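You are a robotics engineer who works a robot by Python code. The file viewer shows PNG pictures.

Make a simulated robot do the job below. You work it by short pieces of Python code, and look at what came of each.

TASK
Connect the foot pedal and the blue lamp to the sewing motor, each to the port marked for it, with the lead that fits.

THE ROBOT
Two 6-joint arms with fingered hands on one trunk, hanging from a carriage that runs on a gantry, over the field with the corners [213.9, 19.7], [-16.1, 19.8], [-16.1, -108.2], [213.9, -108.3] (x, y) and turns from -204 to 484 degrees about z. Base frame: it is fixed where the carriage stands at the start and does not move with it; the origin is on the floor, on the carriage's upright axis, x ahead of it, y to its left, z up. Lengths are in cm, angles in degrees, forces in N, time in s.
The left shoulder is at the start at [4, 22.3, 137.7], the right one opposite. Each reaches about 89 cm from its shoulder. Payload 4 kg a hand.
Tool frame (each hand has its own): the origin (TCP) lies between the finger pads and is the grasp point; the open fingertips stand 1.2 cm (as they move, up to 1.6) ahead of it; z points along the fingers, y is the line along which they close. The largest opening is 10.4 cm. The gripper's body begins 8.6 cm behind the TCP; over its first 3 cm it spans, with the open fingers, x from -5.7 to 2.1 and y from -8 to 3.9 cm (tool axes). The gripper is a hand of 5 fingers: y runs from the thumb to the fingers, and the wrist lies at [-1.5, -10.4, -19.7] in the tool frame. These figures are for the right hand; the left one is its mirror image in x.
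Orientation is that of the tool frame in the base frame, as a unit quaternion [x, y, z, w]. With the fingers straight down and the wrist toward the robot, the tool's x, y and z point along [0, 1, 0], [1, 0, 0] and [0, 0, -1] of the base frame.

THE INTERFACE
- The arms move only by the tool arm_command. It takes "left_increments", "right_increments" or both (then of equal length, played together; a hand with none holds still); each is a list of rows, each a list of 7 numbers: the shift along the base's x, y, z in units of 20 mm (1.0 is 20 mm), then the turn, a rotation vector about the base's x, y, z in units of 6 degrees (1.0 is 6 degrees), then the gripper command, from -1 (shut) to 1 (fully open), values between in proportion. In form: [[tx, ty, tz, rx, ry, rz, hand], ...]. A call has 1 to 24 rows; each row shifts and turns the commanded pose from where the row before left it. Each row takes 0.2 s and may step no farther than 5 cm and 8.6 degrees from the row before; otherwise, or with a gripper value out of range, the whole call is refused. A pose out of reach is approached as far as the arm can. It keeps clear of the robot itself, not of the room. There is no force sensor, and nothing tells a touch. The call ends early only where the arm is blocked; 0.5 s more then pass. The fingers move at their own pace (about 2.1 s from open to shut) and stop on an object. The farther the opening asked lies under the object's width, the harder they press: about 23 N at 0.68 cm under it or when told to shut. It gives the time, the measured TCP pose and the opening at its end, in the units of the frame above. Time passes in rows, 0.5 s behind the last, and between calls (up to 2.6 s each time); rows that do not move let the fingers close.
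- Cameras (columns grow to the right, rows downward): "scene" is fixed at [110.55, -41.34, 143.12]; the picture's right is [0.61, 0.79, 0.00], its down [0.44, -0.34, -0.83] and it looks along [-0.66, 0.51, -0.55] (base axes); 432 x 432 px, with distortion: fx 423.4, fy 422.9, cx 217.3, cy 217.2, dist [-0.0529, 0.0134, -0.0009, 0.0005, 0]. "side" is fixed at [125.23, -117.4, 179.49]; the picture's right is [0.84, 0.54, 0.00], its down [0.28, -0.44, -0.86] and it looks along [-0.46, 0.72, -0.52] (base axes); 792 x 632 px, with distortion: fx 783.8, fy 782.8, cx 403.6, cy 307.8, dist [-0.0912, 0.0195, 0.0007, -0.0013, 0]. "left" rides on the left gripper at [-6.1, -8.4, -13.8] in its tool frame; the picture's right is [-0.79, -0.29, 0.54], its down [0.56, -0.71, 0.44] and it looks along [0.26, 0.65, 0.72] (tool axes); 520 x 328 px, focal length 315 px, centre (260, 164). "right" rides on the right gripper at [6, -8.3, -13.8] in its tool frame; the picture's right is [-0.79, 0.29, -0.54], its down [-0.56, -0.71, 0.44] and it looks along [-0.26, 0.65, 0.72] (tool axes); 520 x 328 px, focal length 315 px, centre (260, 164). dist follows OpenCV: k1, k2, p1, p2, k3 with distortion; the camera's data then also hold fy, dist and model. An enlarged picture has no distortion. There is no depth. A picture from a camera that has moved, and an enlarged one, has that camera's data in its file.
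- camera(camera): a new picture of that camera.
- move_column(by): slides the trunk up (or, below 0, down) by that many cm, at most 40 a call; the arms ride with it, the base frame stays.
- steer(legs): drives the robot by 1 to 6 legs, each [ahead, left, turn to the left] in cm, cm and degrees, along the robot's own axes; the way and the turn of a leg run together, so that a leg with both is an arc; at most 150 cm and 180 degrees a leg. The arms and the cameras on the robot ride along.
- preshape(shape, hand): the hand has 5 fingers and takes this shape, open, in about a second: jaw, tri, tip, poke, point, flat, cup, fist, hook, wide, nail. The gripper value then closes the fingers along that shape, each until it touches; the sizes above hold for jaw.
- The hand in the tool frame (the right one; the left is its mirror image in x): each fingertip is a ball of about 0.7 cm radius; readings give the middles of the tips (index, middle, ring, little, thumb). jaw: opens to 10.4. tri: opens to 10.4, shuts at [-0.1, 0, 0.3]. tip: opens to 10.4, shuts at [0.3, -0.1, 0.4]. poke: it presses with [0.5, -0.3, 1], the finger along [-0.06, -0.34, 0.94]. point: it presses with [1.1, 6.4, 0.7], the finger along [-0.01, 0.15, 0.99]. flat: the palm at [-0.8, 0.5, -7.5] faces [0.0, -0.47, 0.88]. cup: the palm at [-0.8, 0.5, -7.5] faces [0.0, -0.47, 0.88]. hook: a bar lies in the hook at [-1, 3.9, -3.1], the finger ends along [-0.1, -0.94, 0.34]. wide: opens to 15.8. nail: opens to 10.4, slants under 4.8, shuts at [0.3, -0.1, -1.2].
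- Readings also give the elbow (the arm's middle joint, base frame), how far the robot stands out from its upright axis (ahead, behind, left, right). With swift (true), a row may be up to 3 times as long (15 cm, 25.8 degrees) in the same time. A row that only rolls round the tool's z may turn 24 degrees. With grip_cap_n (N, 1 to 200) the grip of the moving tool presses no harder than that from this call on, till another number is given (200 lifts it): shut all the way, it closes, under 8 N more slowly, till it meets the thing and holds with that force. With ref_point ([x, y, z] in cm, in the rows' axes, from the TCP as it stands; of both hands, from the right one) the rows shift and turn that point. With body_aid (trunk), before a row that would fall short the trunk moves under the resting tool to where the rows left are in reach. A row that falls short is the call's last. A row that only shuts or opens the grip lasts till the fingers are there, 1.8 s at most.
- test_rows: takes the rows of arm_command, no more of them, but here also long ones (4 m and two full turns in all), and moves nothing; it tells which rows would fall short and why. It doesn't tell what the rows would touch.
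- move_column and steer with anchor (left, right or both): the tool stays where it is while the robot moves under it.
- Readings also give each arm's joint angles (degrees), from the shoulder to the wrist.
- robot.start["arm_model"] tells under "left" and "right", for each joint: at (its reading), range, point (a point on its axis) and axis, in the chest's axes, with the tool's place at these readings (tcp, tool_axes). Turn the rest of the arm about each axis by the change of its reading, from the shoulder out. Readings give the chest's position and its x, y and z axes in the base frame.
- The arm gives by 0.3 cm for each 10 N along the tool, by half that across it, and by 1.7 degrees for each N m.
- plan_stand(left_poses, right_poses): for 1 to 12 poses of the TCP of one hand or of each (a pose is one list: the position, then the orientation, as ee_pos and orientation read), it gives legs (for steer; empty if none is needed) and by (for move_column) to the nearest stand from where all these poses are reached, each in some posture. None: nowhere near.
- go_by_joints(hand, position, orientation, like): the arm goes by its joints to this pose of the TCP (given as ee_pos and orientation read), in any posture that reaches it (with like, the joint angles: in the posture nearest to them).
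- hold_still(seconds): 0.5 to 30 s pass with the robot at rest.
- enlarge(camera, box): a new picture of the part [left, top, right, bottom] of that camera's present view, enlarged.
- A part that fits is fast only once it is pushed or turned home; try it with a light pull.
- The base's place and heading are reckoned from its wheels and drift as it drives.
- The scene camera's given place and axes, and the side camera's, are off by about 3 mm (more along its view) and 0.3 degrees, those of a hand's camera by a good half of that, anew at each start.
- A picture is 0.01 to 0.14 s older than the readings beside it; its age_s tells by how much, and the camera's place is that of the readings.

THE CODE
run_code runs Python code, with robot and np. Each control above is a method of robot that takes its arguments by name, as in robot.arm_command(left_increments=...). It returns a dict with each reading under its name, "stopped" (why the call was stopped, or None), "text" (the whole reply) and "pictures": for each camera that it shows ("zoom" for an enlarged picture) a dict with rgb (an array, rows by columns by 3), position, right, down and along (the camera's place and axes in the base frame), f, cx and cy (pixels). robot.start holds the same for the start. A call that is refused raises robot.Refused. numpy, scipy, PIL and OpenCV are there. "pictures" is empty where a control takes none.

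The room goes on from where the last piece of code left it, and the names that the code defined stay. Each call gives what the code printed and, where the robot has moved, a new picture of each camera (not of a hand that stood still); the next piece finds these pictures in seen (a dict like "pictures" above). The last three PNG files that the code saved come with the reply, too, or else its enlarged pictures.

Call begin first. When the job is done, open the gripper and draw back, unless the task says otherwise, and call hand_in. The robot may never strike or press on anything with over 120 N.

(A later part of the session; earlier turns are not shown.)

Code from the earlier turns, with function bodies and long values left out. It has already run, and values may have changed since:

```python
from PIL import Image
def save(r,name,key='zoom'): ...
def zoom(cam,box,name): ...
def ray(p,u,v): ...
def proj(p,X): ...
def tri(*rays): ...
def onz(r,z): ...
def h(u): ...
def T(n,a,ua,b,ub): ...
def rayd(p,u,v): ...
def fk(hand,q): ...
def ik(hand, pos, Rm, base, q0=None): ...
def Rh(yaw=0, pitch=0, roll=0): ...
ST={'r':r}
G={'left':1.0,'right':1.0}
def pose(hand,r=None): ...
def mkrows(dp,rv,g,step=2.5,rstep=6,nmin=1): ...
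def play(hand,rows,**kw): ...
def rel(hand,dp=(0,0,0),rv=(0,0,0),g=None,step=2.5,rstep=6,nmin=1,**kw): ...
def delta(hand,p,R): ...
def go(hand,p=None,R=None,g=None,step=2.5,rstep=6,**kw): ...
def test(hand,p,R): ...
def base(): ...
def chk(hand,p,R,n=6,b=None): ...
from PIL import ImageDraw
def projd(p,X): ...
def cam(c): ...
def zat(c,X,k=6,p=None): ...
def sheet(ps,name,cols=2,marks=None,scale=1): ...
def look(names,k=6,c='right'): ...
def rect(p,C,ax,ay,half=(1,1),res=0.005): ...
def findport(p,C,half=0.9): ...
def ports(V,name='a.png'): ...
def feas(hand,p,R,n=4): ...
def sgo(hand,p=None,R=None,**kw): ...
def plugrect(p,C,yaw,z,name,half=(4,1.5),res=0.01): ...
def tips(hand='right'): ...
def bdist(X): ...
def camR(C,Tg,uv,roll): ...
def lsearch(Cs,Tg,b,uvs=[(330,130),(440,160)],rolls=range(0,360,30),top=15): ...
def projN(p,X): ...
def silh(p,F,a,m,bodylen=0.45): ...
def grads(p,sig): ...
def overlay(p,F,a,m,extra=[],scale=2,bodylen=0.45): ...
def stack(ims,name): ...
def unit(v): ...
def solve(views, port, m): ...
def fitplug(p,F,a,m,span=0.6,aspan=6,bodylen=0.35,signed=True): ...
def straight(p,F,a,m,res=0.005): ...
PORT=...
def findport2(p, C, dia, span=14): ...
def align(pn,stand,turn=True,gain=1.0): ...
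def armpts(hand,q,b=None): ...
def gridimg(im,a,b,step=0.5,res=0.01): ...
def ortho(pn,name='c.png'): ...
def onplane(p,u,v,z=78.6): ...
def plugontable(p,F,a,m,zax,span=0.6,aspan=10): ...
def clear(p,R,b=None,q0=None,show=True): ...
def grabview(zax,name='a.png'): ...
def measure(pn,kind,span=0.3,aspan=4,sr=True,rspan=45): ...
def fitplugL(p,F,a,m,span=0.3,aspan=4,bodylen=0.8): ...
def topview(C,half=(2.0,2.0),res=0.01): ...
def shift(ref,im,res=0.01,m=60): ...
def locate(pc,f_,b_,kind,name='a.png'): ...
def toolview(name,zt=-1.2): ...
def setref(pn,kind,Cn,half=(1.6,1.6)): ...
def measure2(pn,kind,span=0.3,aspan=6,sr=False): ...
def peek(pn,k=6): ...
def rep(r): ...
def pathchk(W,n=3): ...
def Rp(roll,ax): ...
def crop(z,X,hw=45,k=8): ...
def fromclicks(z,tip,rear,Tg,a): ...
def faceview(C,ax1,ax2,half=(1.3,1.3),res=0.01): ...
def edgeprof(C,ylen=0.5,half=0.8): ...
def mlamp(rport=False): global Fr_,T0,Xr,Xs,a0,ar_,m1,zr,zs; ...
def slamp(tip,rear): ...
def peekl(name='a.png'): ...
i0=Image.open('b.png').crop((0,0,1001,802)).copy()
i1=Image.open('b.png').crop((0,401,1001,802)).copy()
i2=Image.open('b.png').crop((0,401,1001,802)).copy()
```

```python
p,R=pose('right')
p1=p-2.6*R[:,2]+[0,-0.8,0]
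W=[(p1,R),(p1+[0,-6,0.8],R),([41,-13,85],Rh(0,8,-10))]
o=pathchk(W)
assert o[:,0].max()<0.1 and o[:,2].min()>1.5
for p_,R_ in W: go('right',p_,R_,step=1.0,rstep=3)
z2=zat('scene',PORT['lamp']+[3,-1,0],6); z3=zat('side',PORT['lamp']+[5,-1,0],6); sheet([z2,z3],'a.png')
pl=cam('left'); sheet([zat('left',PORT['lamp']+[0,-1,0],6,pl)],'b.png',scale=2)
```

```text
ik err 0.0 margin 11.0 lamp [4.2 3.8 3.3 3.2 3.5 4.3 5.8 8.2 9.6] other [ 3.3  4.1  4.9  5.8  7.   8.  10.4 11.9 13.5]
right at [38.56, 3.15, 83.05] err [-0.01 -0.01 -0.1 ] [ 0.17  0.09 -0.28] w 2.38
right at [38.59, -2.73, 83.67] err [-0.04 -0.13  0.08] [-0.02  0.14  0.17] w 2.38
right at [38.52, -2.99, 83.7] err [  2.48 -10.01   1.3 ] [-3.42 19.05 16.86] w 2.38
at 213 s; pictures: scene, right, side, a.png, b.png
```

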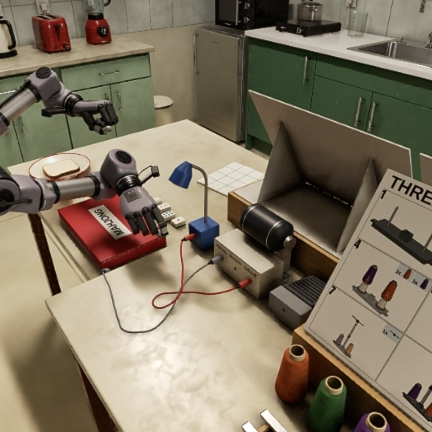

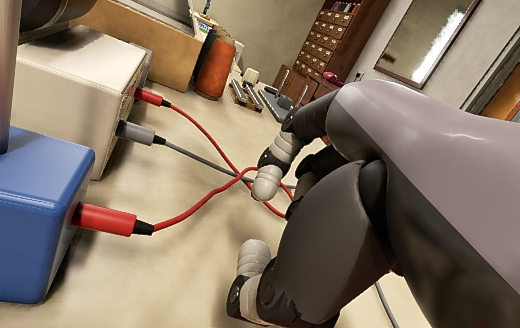

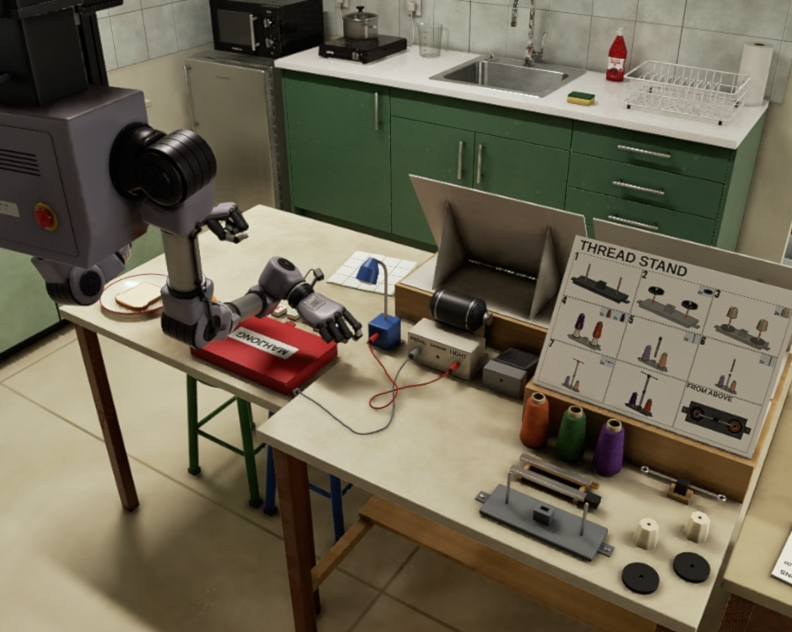

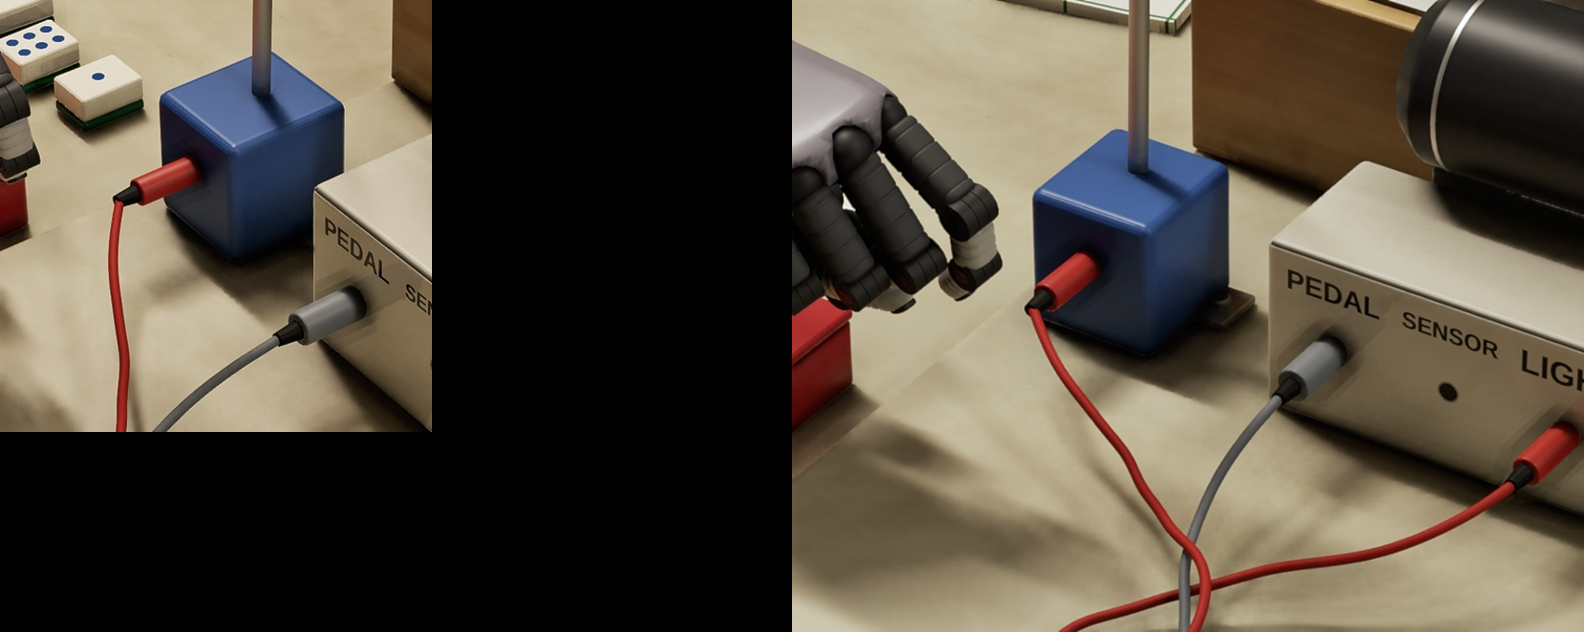

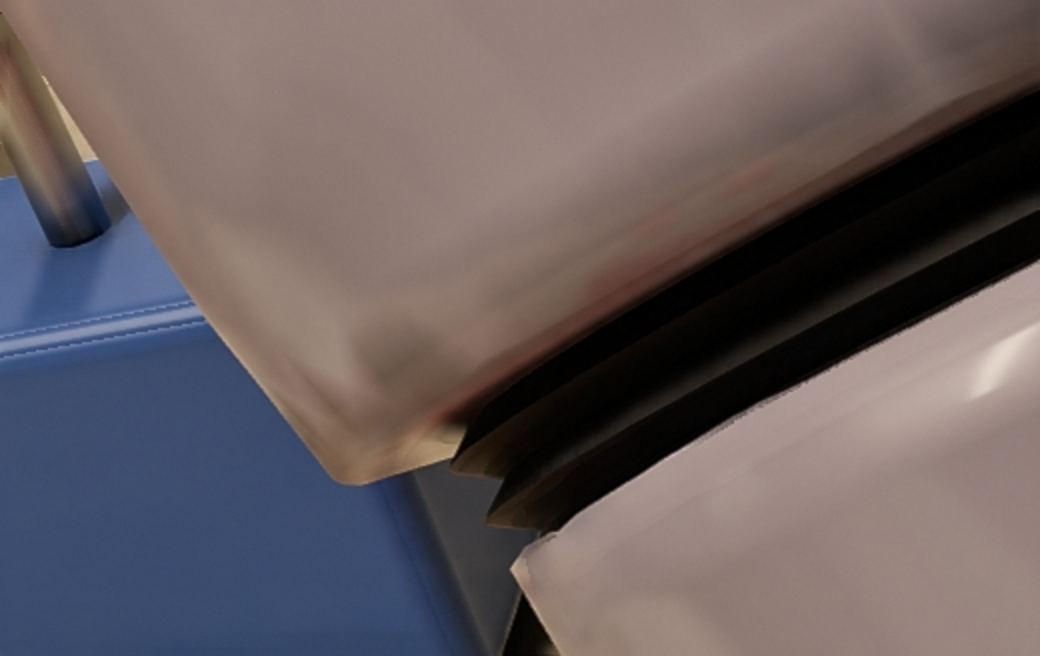

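```python
print(ST['r']['right_joint angles'])
W=[([44,-8,86],Rh(-5,8,-18)),([46,-16,87],Rh(10,8,0))]
o=pathchk(W); assert o[:,0].max()<0.1 and o[:,2].min()>1.5
for p_,R_ in W: go('right',p_,R_,step=1.5,rstep=4)
zs=zat('scene',[34,-17.5,77],6); zd=zat('side',[34,-17.5,77],6)
c1,m1=crop(zs,[33.5,-17.5,77.5],75,6); c1.save('a.png')
c2,m2=crop(zd,[33.5,-17.5,77.5],90,5); c2.save('b.png')
pl=cam('left'); print(projd(pl,[33.5,-17.5,77.5]))
```

```text
[4.5, -11.6, 0.0, 69.1, -73.8, -100.5, 126.9]
ik err 0.0 margin 13.0 lamp [ 4.2  4.9  4.3  5.8  8.4 11.5] other [ 9.9 11.8 14.1 15.9 17.4 19.1]
right at [44.11, -7.77, 85.96] err [-0.11 -0.23  0.04] [-0.08 -0.13 -0.21] w 2.38
right at [45.82, -16.02, 87.06] err [ 0.18  0.02 -0.06] [0.26 0.15 0.09] w 2.38
[720.45 206.31]
at 217 s; pictures: scene, right, side, a.png, b.png
```

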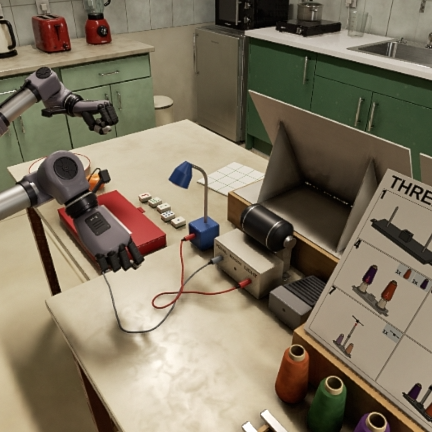

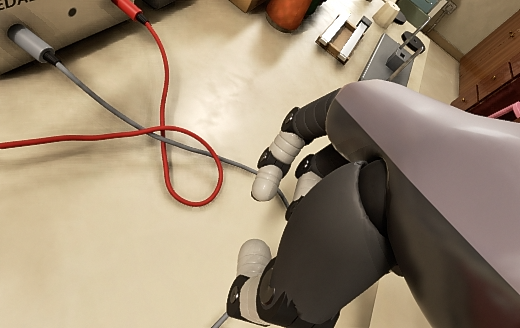

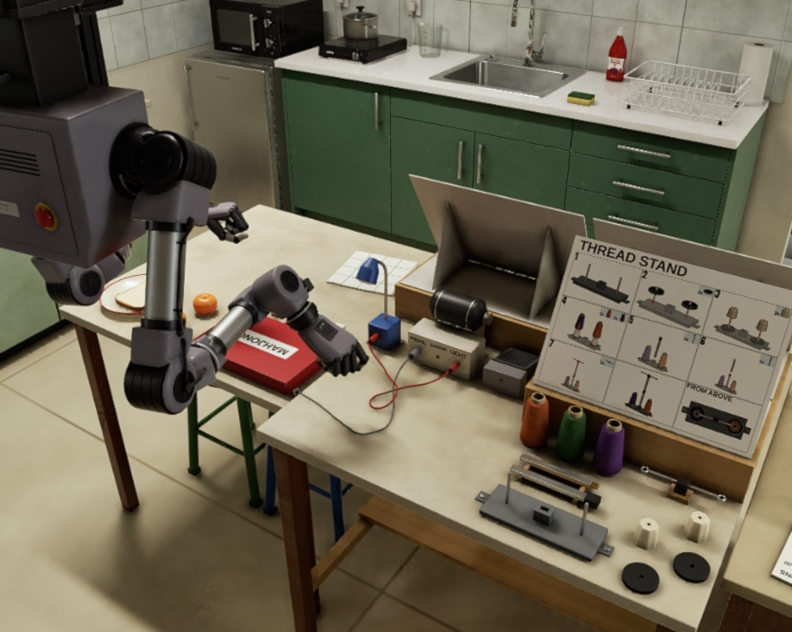

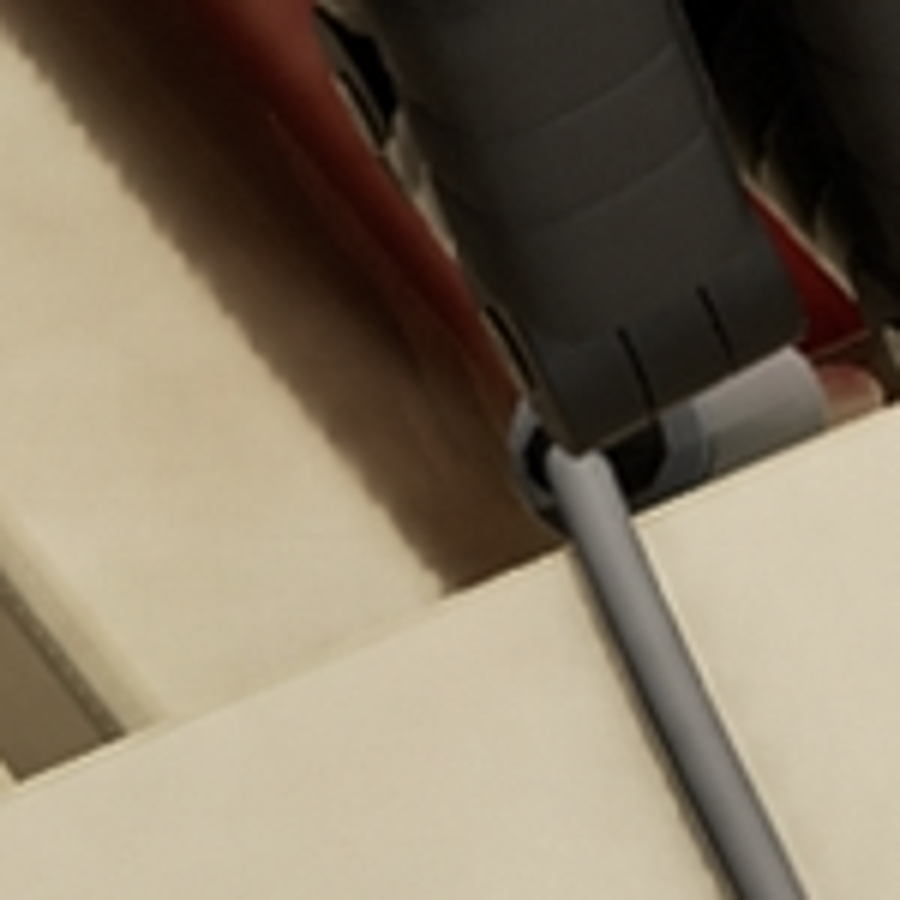

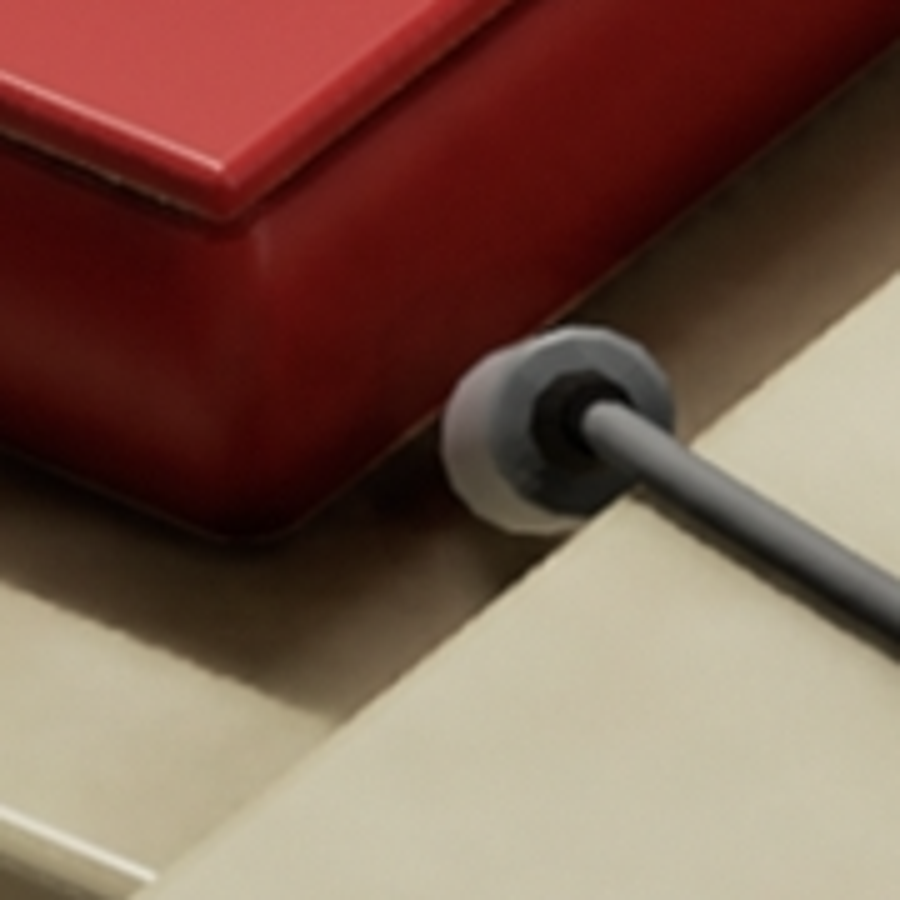

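```python
print('rear end',tri(ray(zs,*m1(570,465)),ray(zd,*m2(597,417))))
zd2=zat('side',[46,-18,78],5); sheet([zd2],'a.png')
g=zd2['rgb'].astype('f4')
im,a_,b_=rect(zd2,[46,-18,78.1],[1,0,0],[0,-1,0],(14,9),0.028); im=Image.fromarray(im); d_=ImageDraw.Draw(im)
for x in range(32,61,2):
    for y in range(-26,-9,2):
        u,v=(x-46-a_[0])/0.028,(-(y+18)-b_[0])/0.028; d_.point([u,v],fill=(0,255,0)); d_.line([u-2,v,u+2,v],fill=(0,255,0))
        if y==-26: d_.text([u-5,v+4],str(x),fill=(255,0,0))
        if x==32: d_.text([u+4,v-4],str(y),fill=(255,0,0))
im.save('b.png')
for b_ in [base(),base()[:3]+(142,)]:
  for yaw in (73,60,45):
    for rl in (0,): clear([38.5,-19.5,77.4],Rh(yaw,2,rl),b=b_,q0=[-30,6,0,111,-32,-66,60])
```

```text
rear end (array([ 34.5 , -17.07,  77.95]), [0.05, 0.05])
[-45.   3.   0. 115. -22. -38.  43.] e 0.00 m 21 lamp 19.0 knuck other 10.3 knuck 6 wfore [ 32.1 -32.   94.6]
[-43.  -1.   0. 113. -32. -43.  57.] e 0.00 m 22 lamp 19.0 knuck other 10.4 knuck 6 wfore [ 30.  -31.5  94. ]
[-41.  -6.   0. 111. -41. -50.  71.] e 0.00 m 17 lamp 19.1 knuck other 10.1 thenar 6 wfore [ 27.8 -30.2  93.6]
[-39.   3.   0.  96. -30. -26.  53.] e 0.00 m 26 lamp 19.0 knuck other 10.3 knuck 6 wfore [ 32.6 -32.8  94.2]
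[-38.   0.   0.  95. -41. -32.  70.] e 0.00 m 23 lamp 19.0 knuck other 10.4 knuck 6 wfore [ 30.9 -32.6  93.6]
[-36.  -3.   0.  94. -48. -42.  84.] e 0.00 m 20 lamp 19.1 knuck other 10.1 thenar 6 wfore [ 28.6 -31.4  93.3]
at 217 s; pictures: a.png, b.png
```

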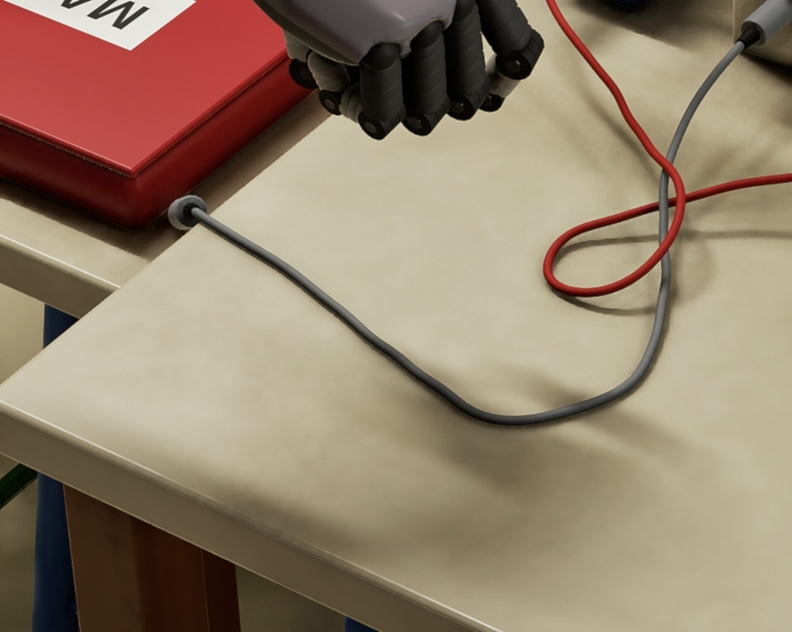

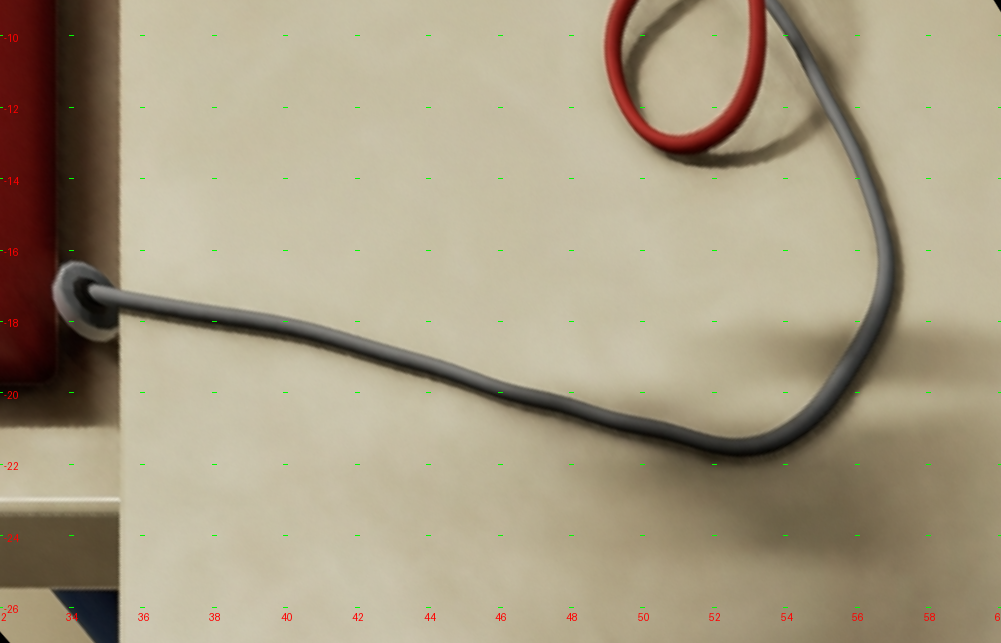

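```python
Rg=Rh(72,2,0); gp=np.array([38.0,-17.8,78.55])-Rg@[0.35,-0.15,-1.25]; print(gp)
W=[([43,-17,84],Rh(45,4,0)),([gp[0],gp[1],81],Rg),([gp[0],gp[1],78.2],Rg)]
o=pathchk(W); assert o[:,0].max()<0.1 and o[:,2].min()>1.5
for p_,R_ in W: go('right',p_,R_,step=1.0,rstep=5)
ax_,ay_=grabview(78.15); print(ST['r']['right_joint angles'])
```

```text
[ 38.34 -17.75  77.29]
ik err 0.0 margin 18.0 lamp [13.3 14.8 14.9 15.  15.3 15.9 16.2 16.7 17.1] other [18.  17.1 16.3 15.2 14.1 12.4 11.7 11.  10.3]
right at [43.11, -16.95, 84.06] err [-0.11 -0.05 -0.06] [ 0.11 -0.14 -0.04] w 2.38
right at [38.31, -17.86, 80.93] err [0.03 0.11 0.07] [-0.36  0.08  0.2 ] w 2.38
right at [38.25, -17.72, 78.34] err [ 0.09 -0.03 -0.14] [ 0.16 -0.23 -0.17] w 2.38
tcp [ 38.25 -17.72  78.34] origin px 375.0 312.5 125 px/cm [[0.83, 1.85, -1.24], [-1.06, -0.36, -4.69], [-2.59, -0.82, -5.64], [-4.19, -0.96, -6.18], [0.11, -1.96, -1.3]]
[-42.7, 3.0, 0.0, 116.3, -20.1, -41.6, 41.2]
at 221 s; pictures: scene, right, side, a.png
```

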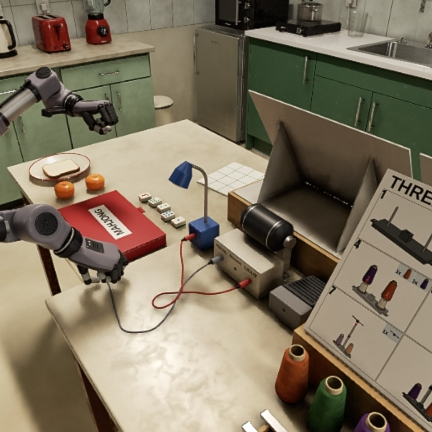

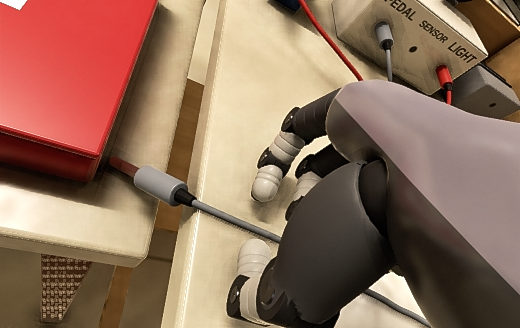

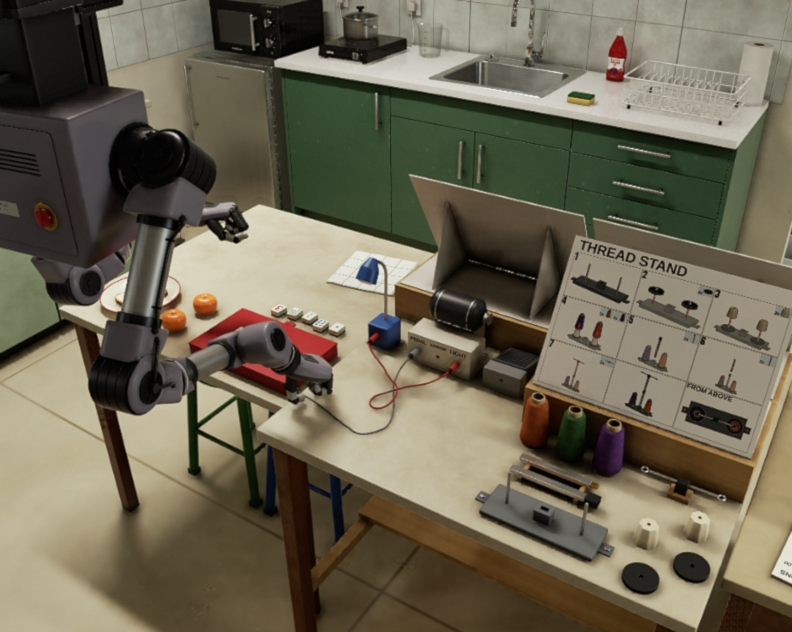

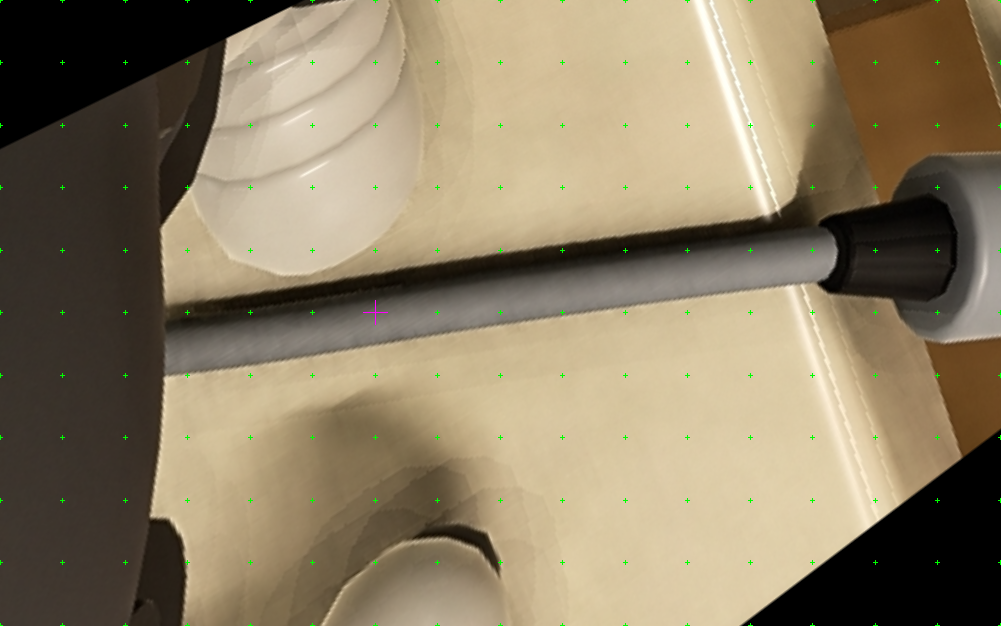

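```python
rep(rel('right',0.1*ay_+0.8*ax_+[0,0,-0.7],step=0.3))
rep(rel('right',[0,0,-0.3],step=0.15))
rep(rel('right',g=-1,nmin=4,grip_cap_n=8))
i0=toolview('a.png')
rep(rel('right',[0,0,1.2],step=0.3))
i1=toolview('a.png'); stack([i0,i1],'a.png')
zd=zat('side',[36,-17.5,78],6); sheet([zd],'b.png')
```

```text
[37.56, -17.45, 77.48] [0.83, 1.85, -1.24] [0.11, -1.96, -1.3] 2.38
[37.63, -17.28, 77.42] [0.83, 1.85, -1.24] [0.09, -1.98, -1.23] 2.41
[37.55, -17.33, 77.34] [0.65, 0.47, -1.3] [0.1, -1.08, -1.38] 0.27
[37.61, -17.32, 78.43] [0.65, 0.29, -1.22] [0.05, -0.98, -1.21] 0.0
at 226 s; pictures: scene, right, side, a.png, b.png
```

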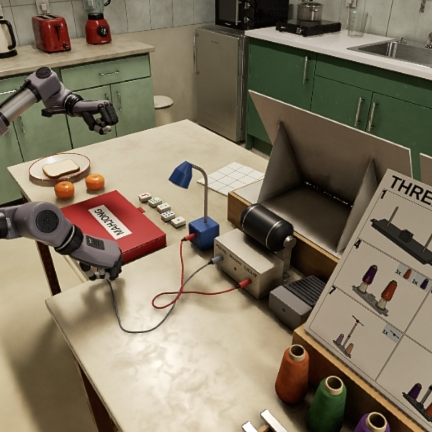

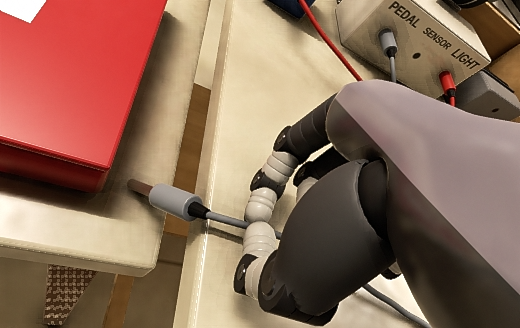

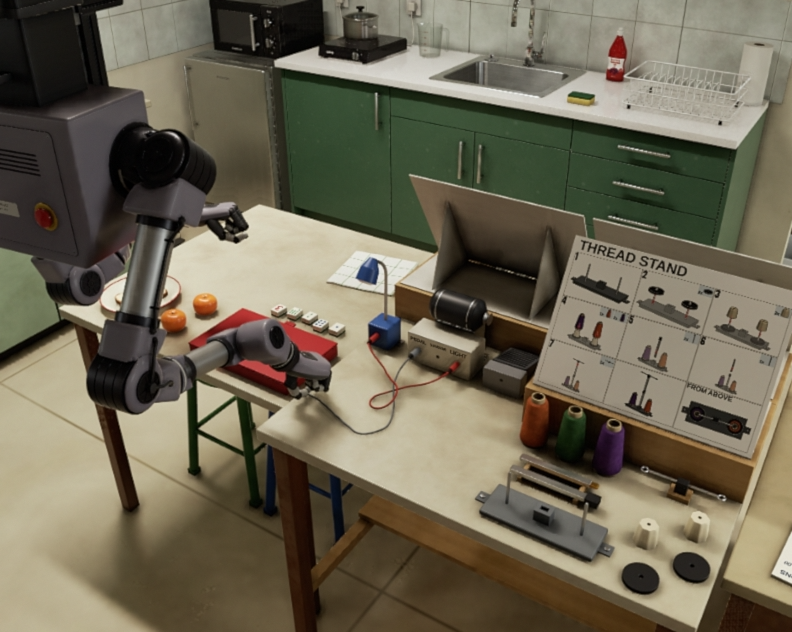

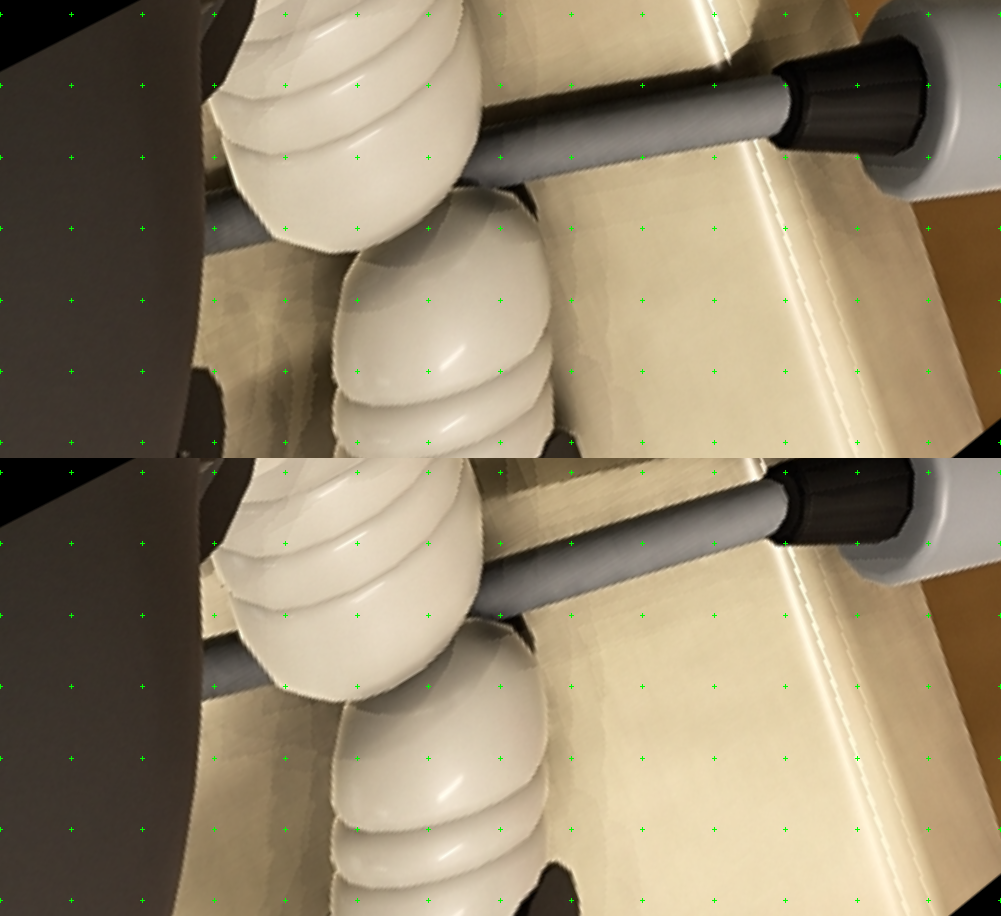

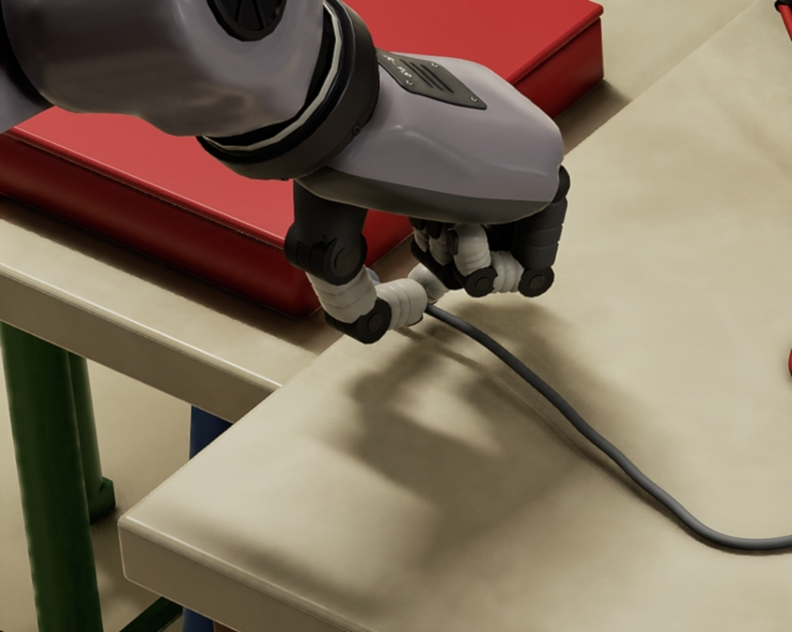

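```python
print(pose('right'), G)
a=cam('scene'); b=cam('side'); c=cam('right')
from PIL import Image
Image.fromarray(a['rgb']).resize((864,864)).save('a.png')
Image.fromarray(b['rgb']).save('b.png')
Image.fromarray(c['rgb']).resize((1040,656)).save('c.png')
```

```text
(array([ 37.61, -17.32,  78.43]), array([[-0.95,  0.3 , -0.04],
       [ 0.3 ,  0.95,  0.01],
       [ 0.04, -0.  , -1.  ]])) {'left': 1.0, 'right': -1}
at 226 s; pictures: a.png, b.png, c.png
```

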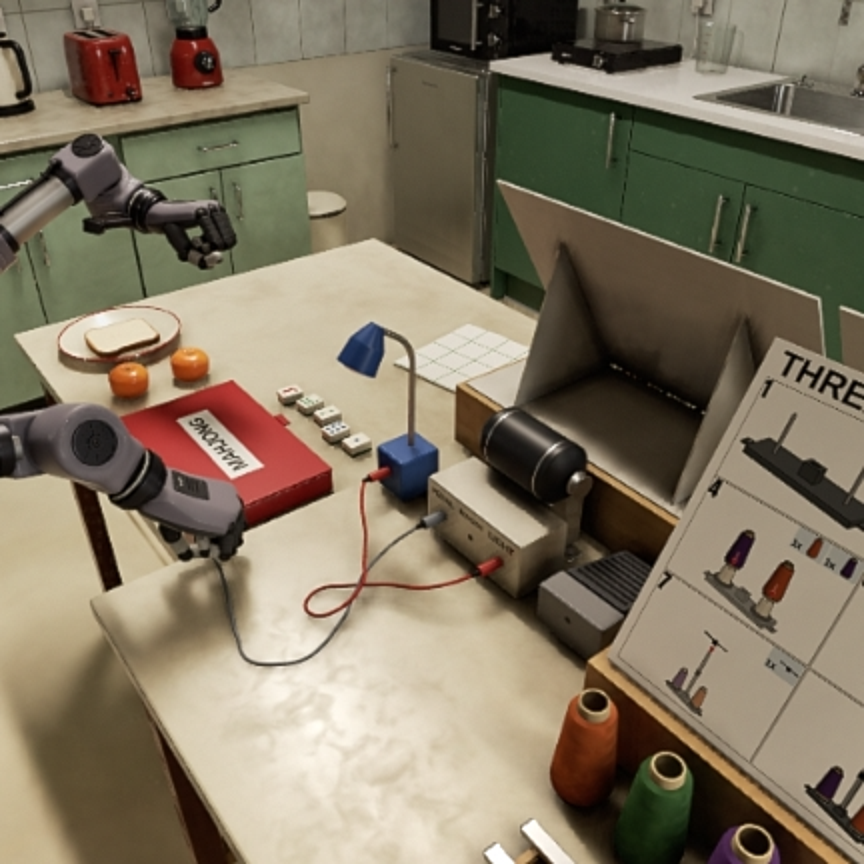

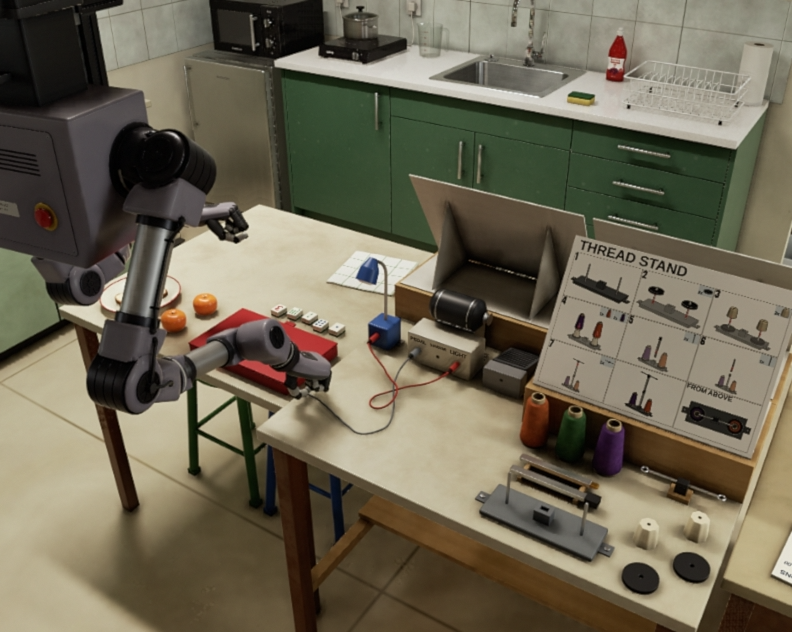

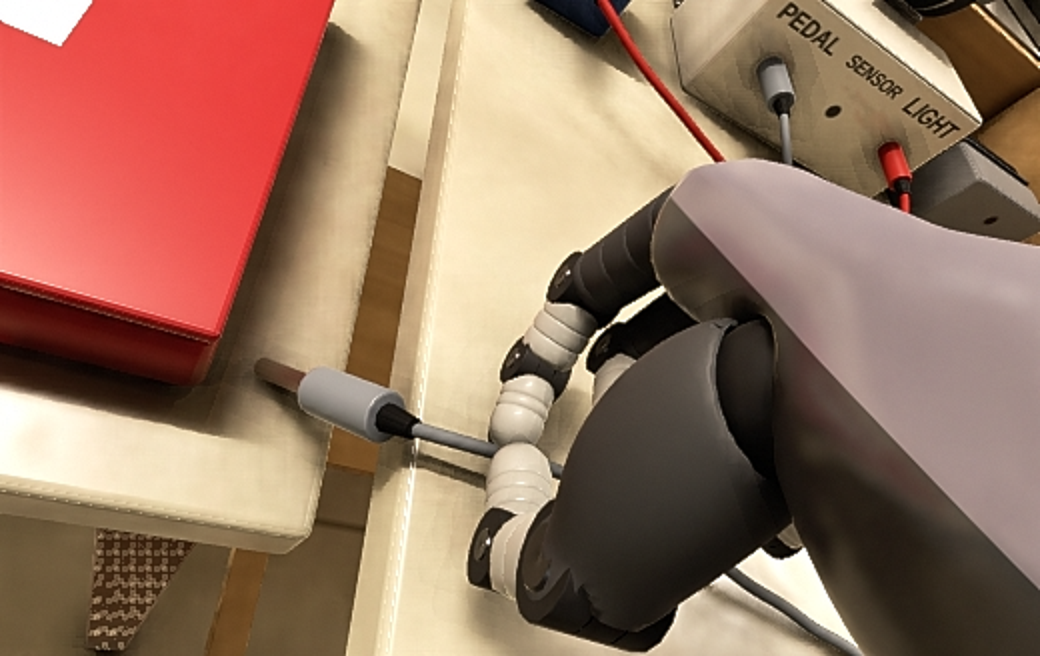

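```python
r=rel('right',(0,0,0),nmin=1,grip_cap_n=12)
r=rel('right',(0,0,3.0),step=0.6); rep(r)
p,R=pose('right')
sheet([zat('right',p+R@[3,0,1],2),zat('side',p+R@[3,0,1],6),zat('left',p+R@[3,0,1],3),zat('scene',p+R@[3,0,1],4)],'a.png')
```

```text
[37.62, -17.49, 81.5] [0.65, 0.29, -1.22] [0.05, -0.98, -1.21] 0.0
outside left 689.0727139772091 170.30746646075
at 229 s; pictures: scene, right, side, a.png
```

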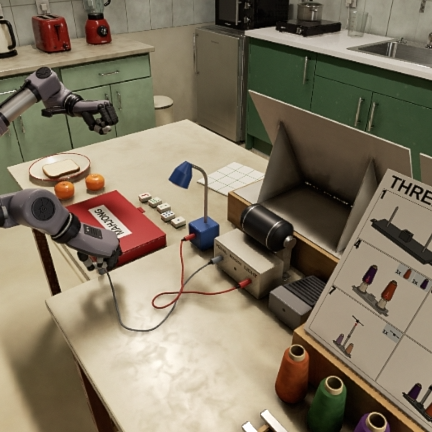

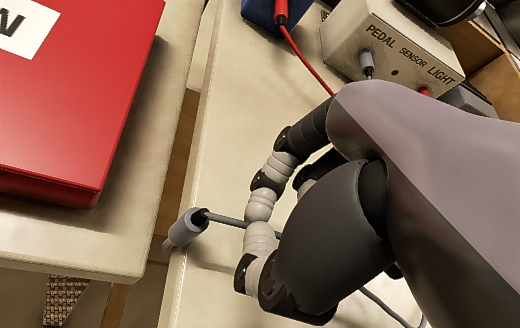

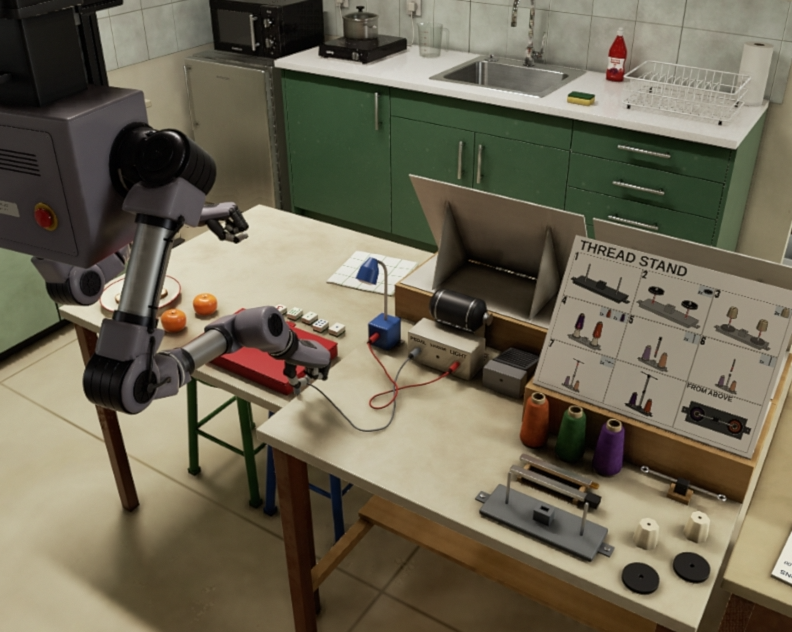

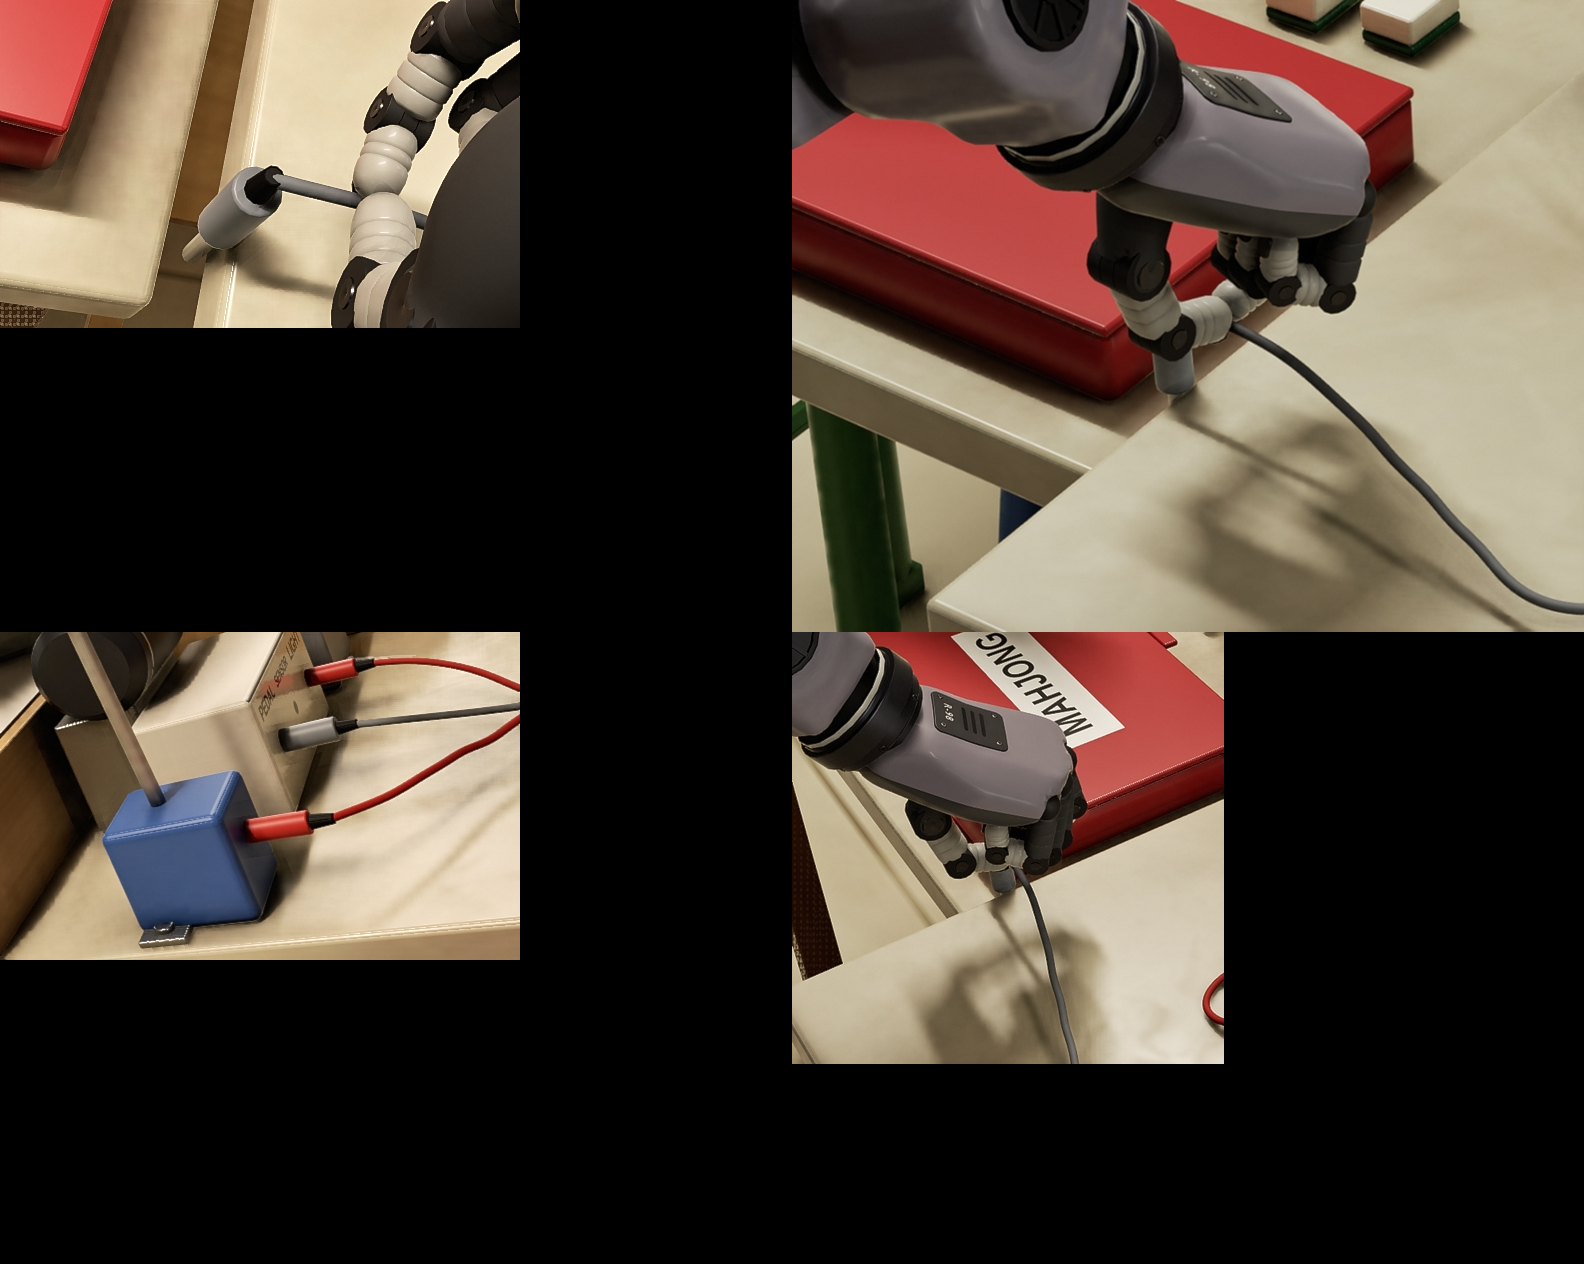

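```python
r=rel('right',(0.5,0,3.6),step=0.6); rep(r)
p,R=pose('right')
sheet([zat('right',p+R@[3,0,1],2),zat('side',p+R@[3,0,1],6)],'a.png')
```

```text
[38.11, -17.37, 84.99] [0.65, 0.29, -1.22] [0.05, -0.98, -1.21] 0.0
at 232 s; pictures: scene, right, side, a.png
```

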